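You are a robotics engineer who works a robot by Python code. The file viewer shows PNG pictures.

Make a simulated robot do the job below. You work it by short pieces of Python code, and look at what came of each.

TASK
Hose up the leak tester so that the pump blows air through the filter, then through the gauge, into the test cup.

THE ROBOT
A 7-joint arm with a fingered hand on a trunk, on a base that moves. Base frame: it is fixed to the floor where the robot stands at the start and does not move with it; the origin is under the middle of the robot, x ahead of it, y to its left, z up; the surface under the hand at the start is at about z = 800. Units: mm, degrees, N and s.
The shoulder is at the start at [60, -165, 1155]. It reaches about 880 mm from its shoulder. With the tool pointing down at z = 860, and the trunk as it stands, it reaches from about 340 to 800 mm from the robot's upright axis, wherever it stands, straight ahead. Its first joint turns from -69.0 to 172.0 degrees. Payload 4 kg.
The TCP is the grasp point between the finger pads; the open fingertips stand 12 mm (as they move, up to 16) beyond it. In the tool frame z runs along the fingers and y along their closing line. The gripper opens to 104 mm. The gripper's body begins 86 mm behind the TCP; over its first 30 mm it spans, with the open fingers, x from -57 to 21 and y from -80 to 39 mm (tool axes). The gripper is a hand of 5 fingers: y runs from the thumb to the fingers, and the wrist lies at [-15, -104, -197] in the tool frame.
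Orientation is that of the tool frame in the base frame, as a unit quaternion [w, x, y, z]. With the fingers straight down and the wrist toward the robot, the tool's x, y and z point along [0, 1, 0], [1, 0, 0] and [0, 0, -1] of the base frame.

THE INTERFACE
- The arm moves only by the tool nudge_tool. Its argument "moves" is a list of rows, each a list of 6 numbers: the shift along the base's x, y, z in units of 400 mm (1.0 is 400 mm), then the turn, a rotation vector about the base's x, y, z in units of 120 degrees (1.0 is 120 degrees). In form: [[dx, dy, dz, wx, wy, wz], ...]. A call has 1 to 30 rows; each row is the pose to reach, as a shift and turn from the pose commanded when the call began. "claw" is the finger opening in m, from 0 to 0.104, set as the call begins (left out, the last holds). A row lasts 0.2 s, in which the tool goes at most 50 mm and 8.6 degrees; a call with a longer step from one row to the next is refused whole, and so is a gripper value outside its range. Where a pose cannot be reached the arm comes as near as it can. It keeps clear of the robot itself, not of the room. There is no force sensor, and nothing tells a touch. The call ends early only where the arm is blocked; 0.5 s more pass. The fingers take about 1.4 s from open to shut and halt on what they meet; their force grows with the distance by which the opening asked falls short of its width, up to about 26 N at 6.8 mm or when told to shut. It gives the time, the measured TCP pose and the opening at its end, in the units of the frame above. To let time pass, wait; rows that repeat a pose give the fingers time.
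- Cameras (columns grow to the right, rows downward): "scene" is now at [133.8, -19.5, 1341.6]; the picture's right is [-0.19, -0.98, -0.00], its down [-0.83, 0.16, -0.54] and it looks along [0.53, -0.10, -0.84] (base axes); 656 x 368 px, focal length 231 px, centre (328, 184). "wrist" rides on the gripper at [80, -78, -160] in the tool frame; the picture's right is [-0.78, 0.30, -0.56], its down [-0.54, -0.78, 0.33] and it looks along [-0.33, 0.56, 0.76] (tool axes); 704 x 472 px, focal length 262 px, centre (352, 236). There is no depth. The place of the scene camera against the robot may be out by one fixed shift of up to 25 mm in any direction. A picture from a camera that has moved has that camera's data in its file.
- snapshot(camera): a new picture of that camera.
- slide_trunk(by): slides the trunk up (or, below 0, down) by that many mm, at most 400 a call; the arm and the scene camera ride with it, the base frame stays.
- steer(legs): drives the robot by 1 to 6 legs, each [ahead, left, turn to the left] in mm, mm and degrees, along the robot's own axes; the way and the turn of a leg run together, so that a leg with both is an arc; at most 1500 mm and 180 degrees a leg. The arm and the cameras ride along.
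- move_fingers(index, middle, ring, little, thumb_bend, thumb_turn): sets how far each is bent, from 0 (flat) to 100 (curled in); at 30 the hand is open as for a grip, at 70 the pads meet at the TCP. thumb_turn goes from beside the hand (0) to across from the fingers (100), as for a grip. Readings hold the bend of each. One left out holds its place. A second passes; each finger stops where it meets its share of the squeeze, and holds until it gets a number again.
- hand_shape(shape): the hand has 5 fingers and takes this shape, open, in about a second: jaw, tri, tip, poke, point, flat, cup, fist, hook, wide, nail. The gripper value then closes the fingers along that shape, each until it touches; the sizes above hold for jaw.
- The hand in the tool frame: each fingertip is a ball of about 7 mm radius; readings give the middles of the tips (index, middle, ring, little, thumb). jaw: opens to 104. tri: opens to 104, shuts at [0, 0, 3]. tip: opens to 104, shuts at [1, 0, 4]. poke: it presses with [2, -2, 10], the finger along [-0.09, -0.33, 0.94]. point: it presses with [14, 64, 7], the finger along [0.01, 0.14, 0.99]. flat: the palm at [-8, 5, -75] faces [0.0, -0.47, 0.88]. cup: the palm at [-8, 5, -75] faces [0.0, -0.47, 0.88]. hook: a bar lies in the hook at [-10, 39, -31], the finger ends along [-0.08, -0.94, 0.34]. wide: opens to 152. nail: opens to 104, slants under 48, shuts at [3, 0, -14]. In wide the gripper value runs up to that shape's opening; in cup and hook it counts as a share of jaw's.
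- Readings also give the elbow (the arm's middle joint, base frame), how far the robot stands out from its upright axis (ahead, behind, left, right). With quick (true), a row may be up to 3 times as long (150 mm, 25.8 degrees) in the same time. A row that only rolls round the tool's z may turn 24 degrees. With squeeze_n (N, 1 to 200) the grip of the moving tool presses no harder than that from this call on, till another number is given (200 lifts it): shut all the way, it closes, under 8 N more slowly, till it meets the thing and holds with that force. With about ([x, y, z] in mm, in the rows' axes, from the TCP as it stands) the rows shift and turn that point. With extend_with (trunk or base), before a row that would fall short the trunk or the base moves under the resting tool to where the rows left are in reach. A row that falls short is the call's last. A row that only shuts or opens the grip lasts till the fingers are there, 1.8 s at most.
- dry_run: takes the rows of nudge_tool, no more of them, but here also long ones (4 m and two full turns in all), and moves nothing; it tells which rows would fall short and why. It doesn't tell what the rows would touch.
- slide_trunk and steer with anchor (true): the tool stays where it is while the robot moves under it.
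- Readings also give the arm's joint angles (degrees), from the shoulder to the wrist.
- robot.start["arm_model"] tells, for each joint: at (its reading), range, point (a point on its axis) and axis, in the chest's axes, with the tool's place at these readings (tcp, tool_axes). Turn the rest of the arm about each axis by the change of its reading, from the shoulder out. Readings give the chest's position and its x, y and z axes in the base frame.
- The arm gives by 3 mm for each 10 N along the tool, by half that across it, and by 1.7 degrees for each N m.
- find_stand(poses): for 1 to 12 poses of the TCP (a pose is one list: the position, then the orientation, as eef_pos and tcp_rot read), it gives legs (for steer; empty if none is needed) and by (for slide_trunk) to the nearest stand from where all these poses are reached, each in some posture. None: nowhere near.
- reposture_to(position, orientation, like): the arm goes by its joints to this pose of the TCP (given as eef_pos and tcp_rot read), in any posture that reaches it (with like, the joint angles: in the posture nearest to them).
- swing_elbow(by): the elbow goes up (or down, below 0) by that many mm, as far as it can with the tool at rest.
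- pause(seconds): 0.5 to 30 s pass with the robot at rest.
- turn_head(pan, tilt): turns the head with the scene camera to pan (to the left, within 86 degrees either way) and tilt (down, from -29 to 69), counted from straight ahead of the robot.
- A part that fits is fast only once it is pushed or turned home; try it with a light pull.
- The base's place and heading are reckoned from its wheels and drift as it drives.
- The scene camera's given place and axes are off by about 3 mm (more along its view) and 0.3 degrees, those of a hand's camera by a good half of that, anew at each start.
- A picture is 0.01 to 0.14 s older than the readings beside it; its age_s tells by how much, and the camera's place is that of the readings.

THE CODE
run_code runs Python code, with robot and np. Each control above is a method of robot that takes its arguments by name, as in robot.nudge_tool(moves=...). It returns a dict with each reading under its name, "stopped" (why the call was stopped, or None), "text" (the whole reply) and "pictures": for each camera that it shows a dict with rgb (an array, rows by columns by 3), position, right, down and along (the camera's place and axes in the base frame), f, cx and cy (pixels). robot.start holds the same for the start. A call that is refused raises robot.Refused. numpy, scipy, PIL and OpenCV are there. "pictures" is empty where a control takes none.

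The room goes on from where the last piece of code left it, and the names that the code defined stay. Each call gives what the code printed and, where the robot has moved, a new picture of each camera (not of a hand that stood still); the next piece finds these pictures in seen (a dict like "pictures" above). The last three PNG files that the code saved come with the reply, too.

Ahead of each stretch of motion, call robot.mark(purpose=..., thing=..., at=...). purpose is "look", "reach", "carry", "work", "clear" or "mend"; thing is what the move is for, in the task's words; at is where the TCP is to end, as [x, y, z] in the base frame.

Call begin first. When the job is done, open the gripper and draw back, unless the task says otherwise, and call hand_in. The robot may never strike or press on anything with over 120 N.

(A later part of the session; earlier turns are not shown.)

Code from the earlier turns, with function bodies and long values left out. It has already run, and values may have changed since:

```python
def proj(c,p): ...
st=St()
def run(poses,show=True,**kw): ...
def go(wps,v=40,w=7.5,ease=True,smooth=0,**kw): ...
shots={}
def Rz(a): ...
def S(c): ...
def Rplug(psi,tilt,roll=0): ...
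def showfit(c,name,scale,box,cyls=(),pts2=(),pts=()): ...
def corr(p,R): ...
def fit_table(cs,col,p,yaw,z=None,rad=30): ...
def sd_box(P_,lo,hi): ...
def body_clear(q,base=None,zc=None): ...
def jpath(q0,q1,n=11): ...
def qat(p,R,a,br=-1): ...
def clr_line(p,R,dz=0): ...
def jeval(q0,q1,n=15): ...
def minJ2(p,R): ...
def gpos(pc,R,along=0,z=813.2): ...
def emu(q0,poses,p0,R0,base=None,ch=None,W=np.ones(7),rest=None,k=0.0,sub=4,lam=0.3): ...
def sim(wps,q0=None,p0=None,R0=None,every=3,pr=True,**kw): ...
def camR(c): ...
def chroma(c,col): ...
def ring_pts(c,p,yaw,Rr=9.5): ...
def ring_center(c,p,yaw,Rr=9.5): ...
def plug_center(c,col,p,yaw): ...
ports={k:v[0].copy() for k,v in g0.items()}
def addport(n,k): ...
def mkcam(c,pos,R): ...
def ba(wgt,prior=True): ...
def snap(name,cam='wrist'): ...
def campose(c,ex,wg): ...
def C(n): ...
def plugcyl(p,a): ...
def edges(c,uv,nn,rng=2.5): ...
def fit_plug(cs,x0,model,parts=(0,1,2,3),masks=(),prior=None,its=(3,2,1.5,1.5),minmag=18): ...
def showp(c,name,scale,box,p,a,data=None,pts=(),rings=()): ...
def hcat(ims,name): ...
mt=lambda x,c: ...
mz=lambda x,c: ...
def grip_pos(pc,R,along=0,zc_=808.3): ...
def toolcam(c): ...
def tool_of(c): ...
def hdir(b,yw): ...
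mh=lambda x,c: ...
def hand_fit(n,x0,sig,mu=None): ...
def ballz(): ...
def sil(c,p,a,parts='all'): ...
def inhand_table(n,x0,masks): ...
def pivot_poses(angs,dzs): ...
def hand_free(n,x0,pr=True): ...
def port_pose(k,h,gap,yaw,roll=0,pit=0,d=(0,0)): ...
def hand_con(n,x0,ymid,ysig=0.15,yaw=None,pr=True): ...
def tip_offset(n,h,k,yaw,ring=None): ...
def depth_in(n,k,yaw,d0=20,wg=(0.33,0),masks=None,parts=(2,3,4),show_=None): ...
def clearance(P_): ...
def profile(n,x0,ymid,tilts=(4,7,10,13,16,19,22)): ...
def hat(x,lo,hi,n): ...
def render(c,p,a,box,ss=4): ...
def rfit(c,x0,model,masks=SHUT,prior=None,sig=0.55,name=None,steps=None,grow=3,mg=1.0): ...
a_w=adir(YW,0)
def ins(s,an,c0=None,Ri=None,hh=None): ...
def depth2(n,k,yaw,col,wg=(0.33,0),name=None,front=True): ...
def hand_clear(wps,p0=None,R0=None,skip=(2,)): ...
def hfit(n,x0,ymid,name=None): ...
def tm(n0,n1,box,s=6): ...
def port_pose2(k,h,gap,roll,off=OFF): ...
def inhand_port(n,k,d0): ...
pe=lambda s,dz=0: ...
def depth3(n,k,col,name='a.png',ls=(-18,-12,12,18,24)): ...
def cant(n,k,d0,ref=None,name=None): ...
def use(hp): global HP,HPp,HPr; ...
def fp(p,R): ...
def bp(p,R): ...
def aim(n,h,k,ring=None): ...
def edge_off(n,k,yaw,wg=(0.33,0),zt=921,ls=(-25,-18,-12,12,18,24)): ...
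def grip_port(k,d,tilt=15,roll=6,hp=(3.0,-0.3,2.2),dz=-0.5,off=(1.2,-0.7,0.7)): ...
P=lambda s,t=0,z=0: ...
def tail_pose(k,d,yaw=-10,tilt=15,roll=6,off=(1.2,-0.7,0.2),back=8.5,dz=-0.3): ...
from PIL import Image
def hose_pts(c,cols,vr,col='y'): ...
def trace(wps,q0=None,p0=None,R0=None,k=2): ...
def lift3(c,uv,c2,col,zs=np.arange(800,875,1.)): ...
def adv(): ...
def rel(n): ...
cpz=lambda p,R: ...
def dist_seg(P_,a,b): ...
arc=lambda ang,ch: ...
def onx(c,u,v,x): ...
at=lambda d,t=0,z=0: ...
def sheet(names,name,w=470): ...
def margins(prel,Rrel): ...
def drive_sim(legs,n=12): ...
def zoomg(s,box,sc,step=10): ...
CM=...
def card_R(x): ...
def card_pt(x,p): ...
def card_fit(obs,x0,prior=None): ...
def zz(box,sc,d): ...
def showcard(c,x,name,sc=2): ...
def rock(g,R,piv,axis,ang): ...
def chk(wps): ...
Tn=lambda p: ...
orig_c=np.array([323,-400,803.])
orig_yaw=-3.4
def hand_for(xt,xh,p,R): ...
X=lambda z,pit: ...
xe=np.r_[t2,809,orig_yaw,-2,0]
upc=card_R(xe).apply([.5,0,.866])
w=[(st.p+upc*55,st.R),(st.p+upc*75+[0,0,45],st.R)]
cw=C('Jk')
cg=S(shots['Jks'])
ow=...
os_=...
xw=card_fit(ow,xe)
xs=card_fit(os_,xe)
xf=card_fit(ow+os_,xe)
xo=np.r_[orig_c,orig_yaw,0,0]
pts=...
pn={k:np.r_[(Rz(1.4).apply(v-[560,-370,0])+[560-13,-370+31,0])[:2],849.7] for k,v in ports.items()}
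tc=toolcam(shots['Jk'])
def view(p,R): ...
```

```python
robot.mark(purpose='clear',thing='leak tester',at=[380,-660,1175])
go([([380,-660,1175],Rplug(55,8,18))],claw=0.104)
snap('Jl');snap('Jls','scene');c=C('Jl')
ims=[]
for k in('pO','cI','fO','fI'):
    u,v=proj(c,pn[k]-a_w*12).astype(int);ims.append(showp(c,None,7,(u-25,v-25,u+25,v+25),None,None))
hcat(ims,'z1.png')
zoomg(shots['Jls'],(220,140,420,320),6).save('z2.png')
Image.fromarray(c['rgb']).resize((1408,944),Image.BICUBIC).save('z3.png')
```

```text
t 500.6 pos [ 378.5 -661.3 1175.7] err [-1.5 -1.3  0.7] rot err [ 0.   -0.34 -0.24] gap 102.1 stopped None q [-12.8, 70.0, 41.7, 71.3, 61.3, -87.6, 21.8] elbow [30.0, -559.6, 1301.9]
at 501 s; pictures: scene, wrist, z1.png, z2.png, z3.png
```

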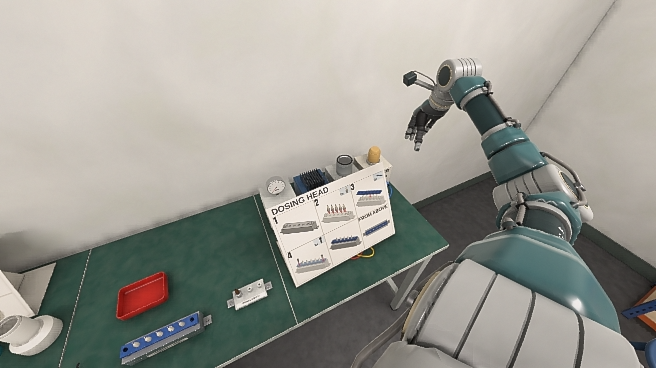

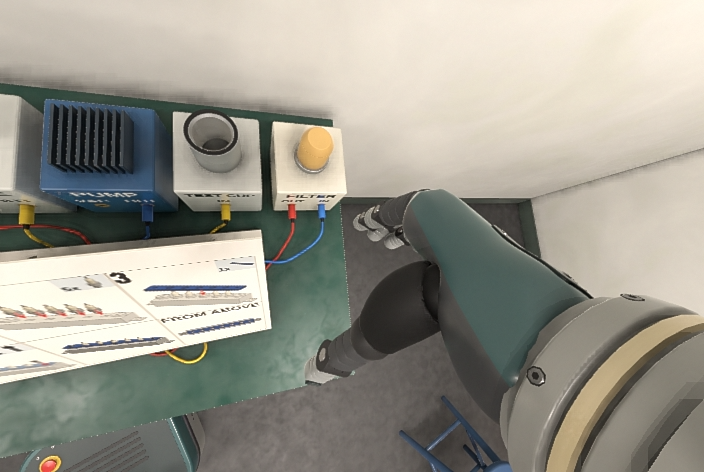

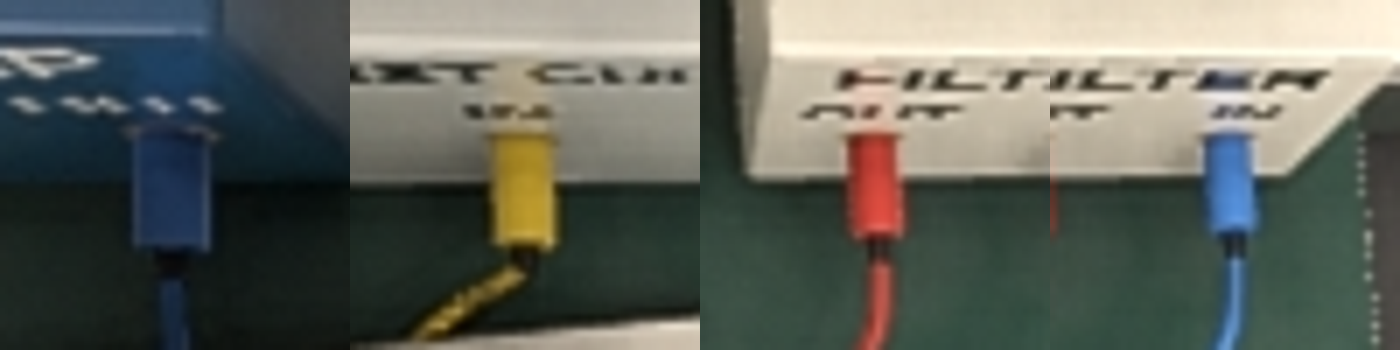

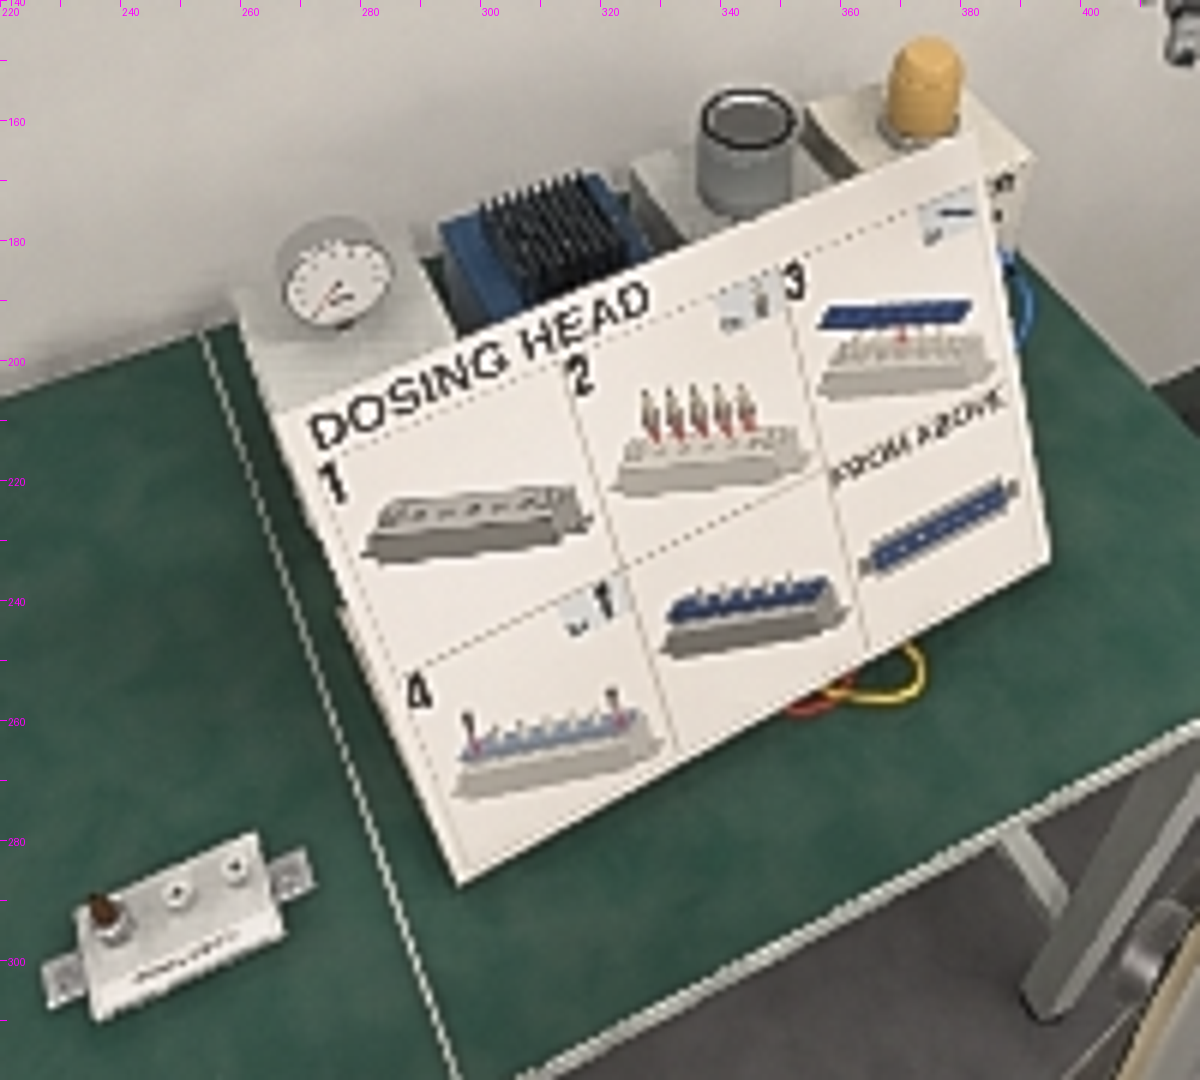

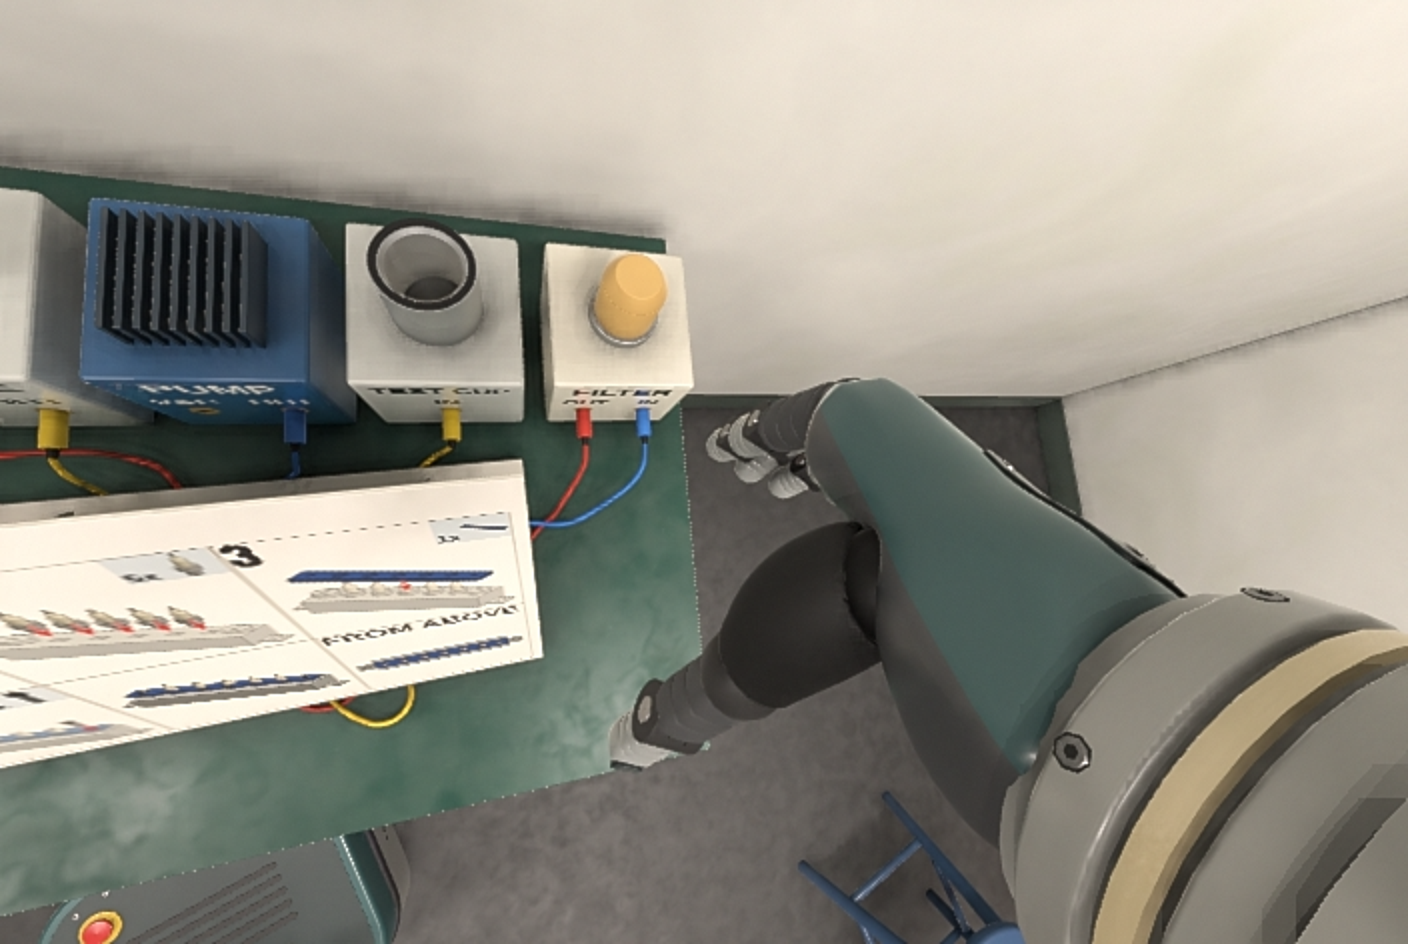

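Request:
hand_in()

```text
Handed in.
```

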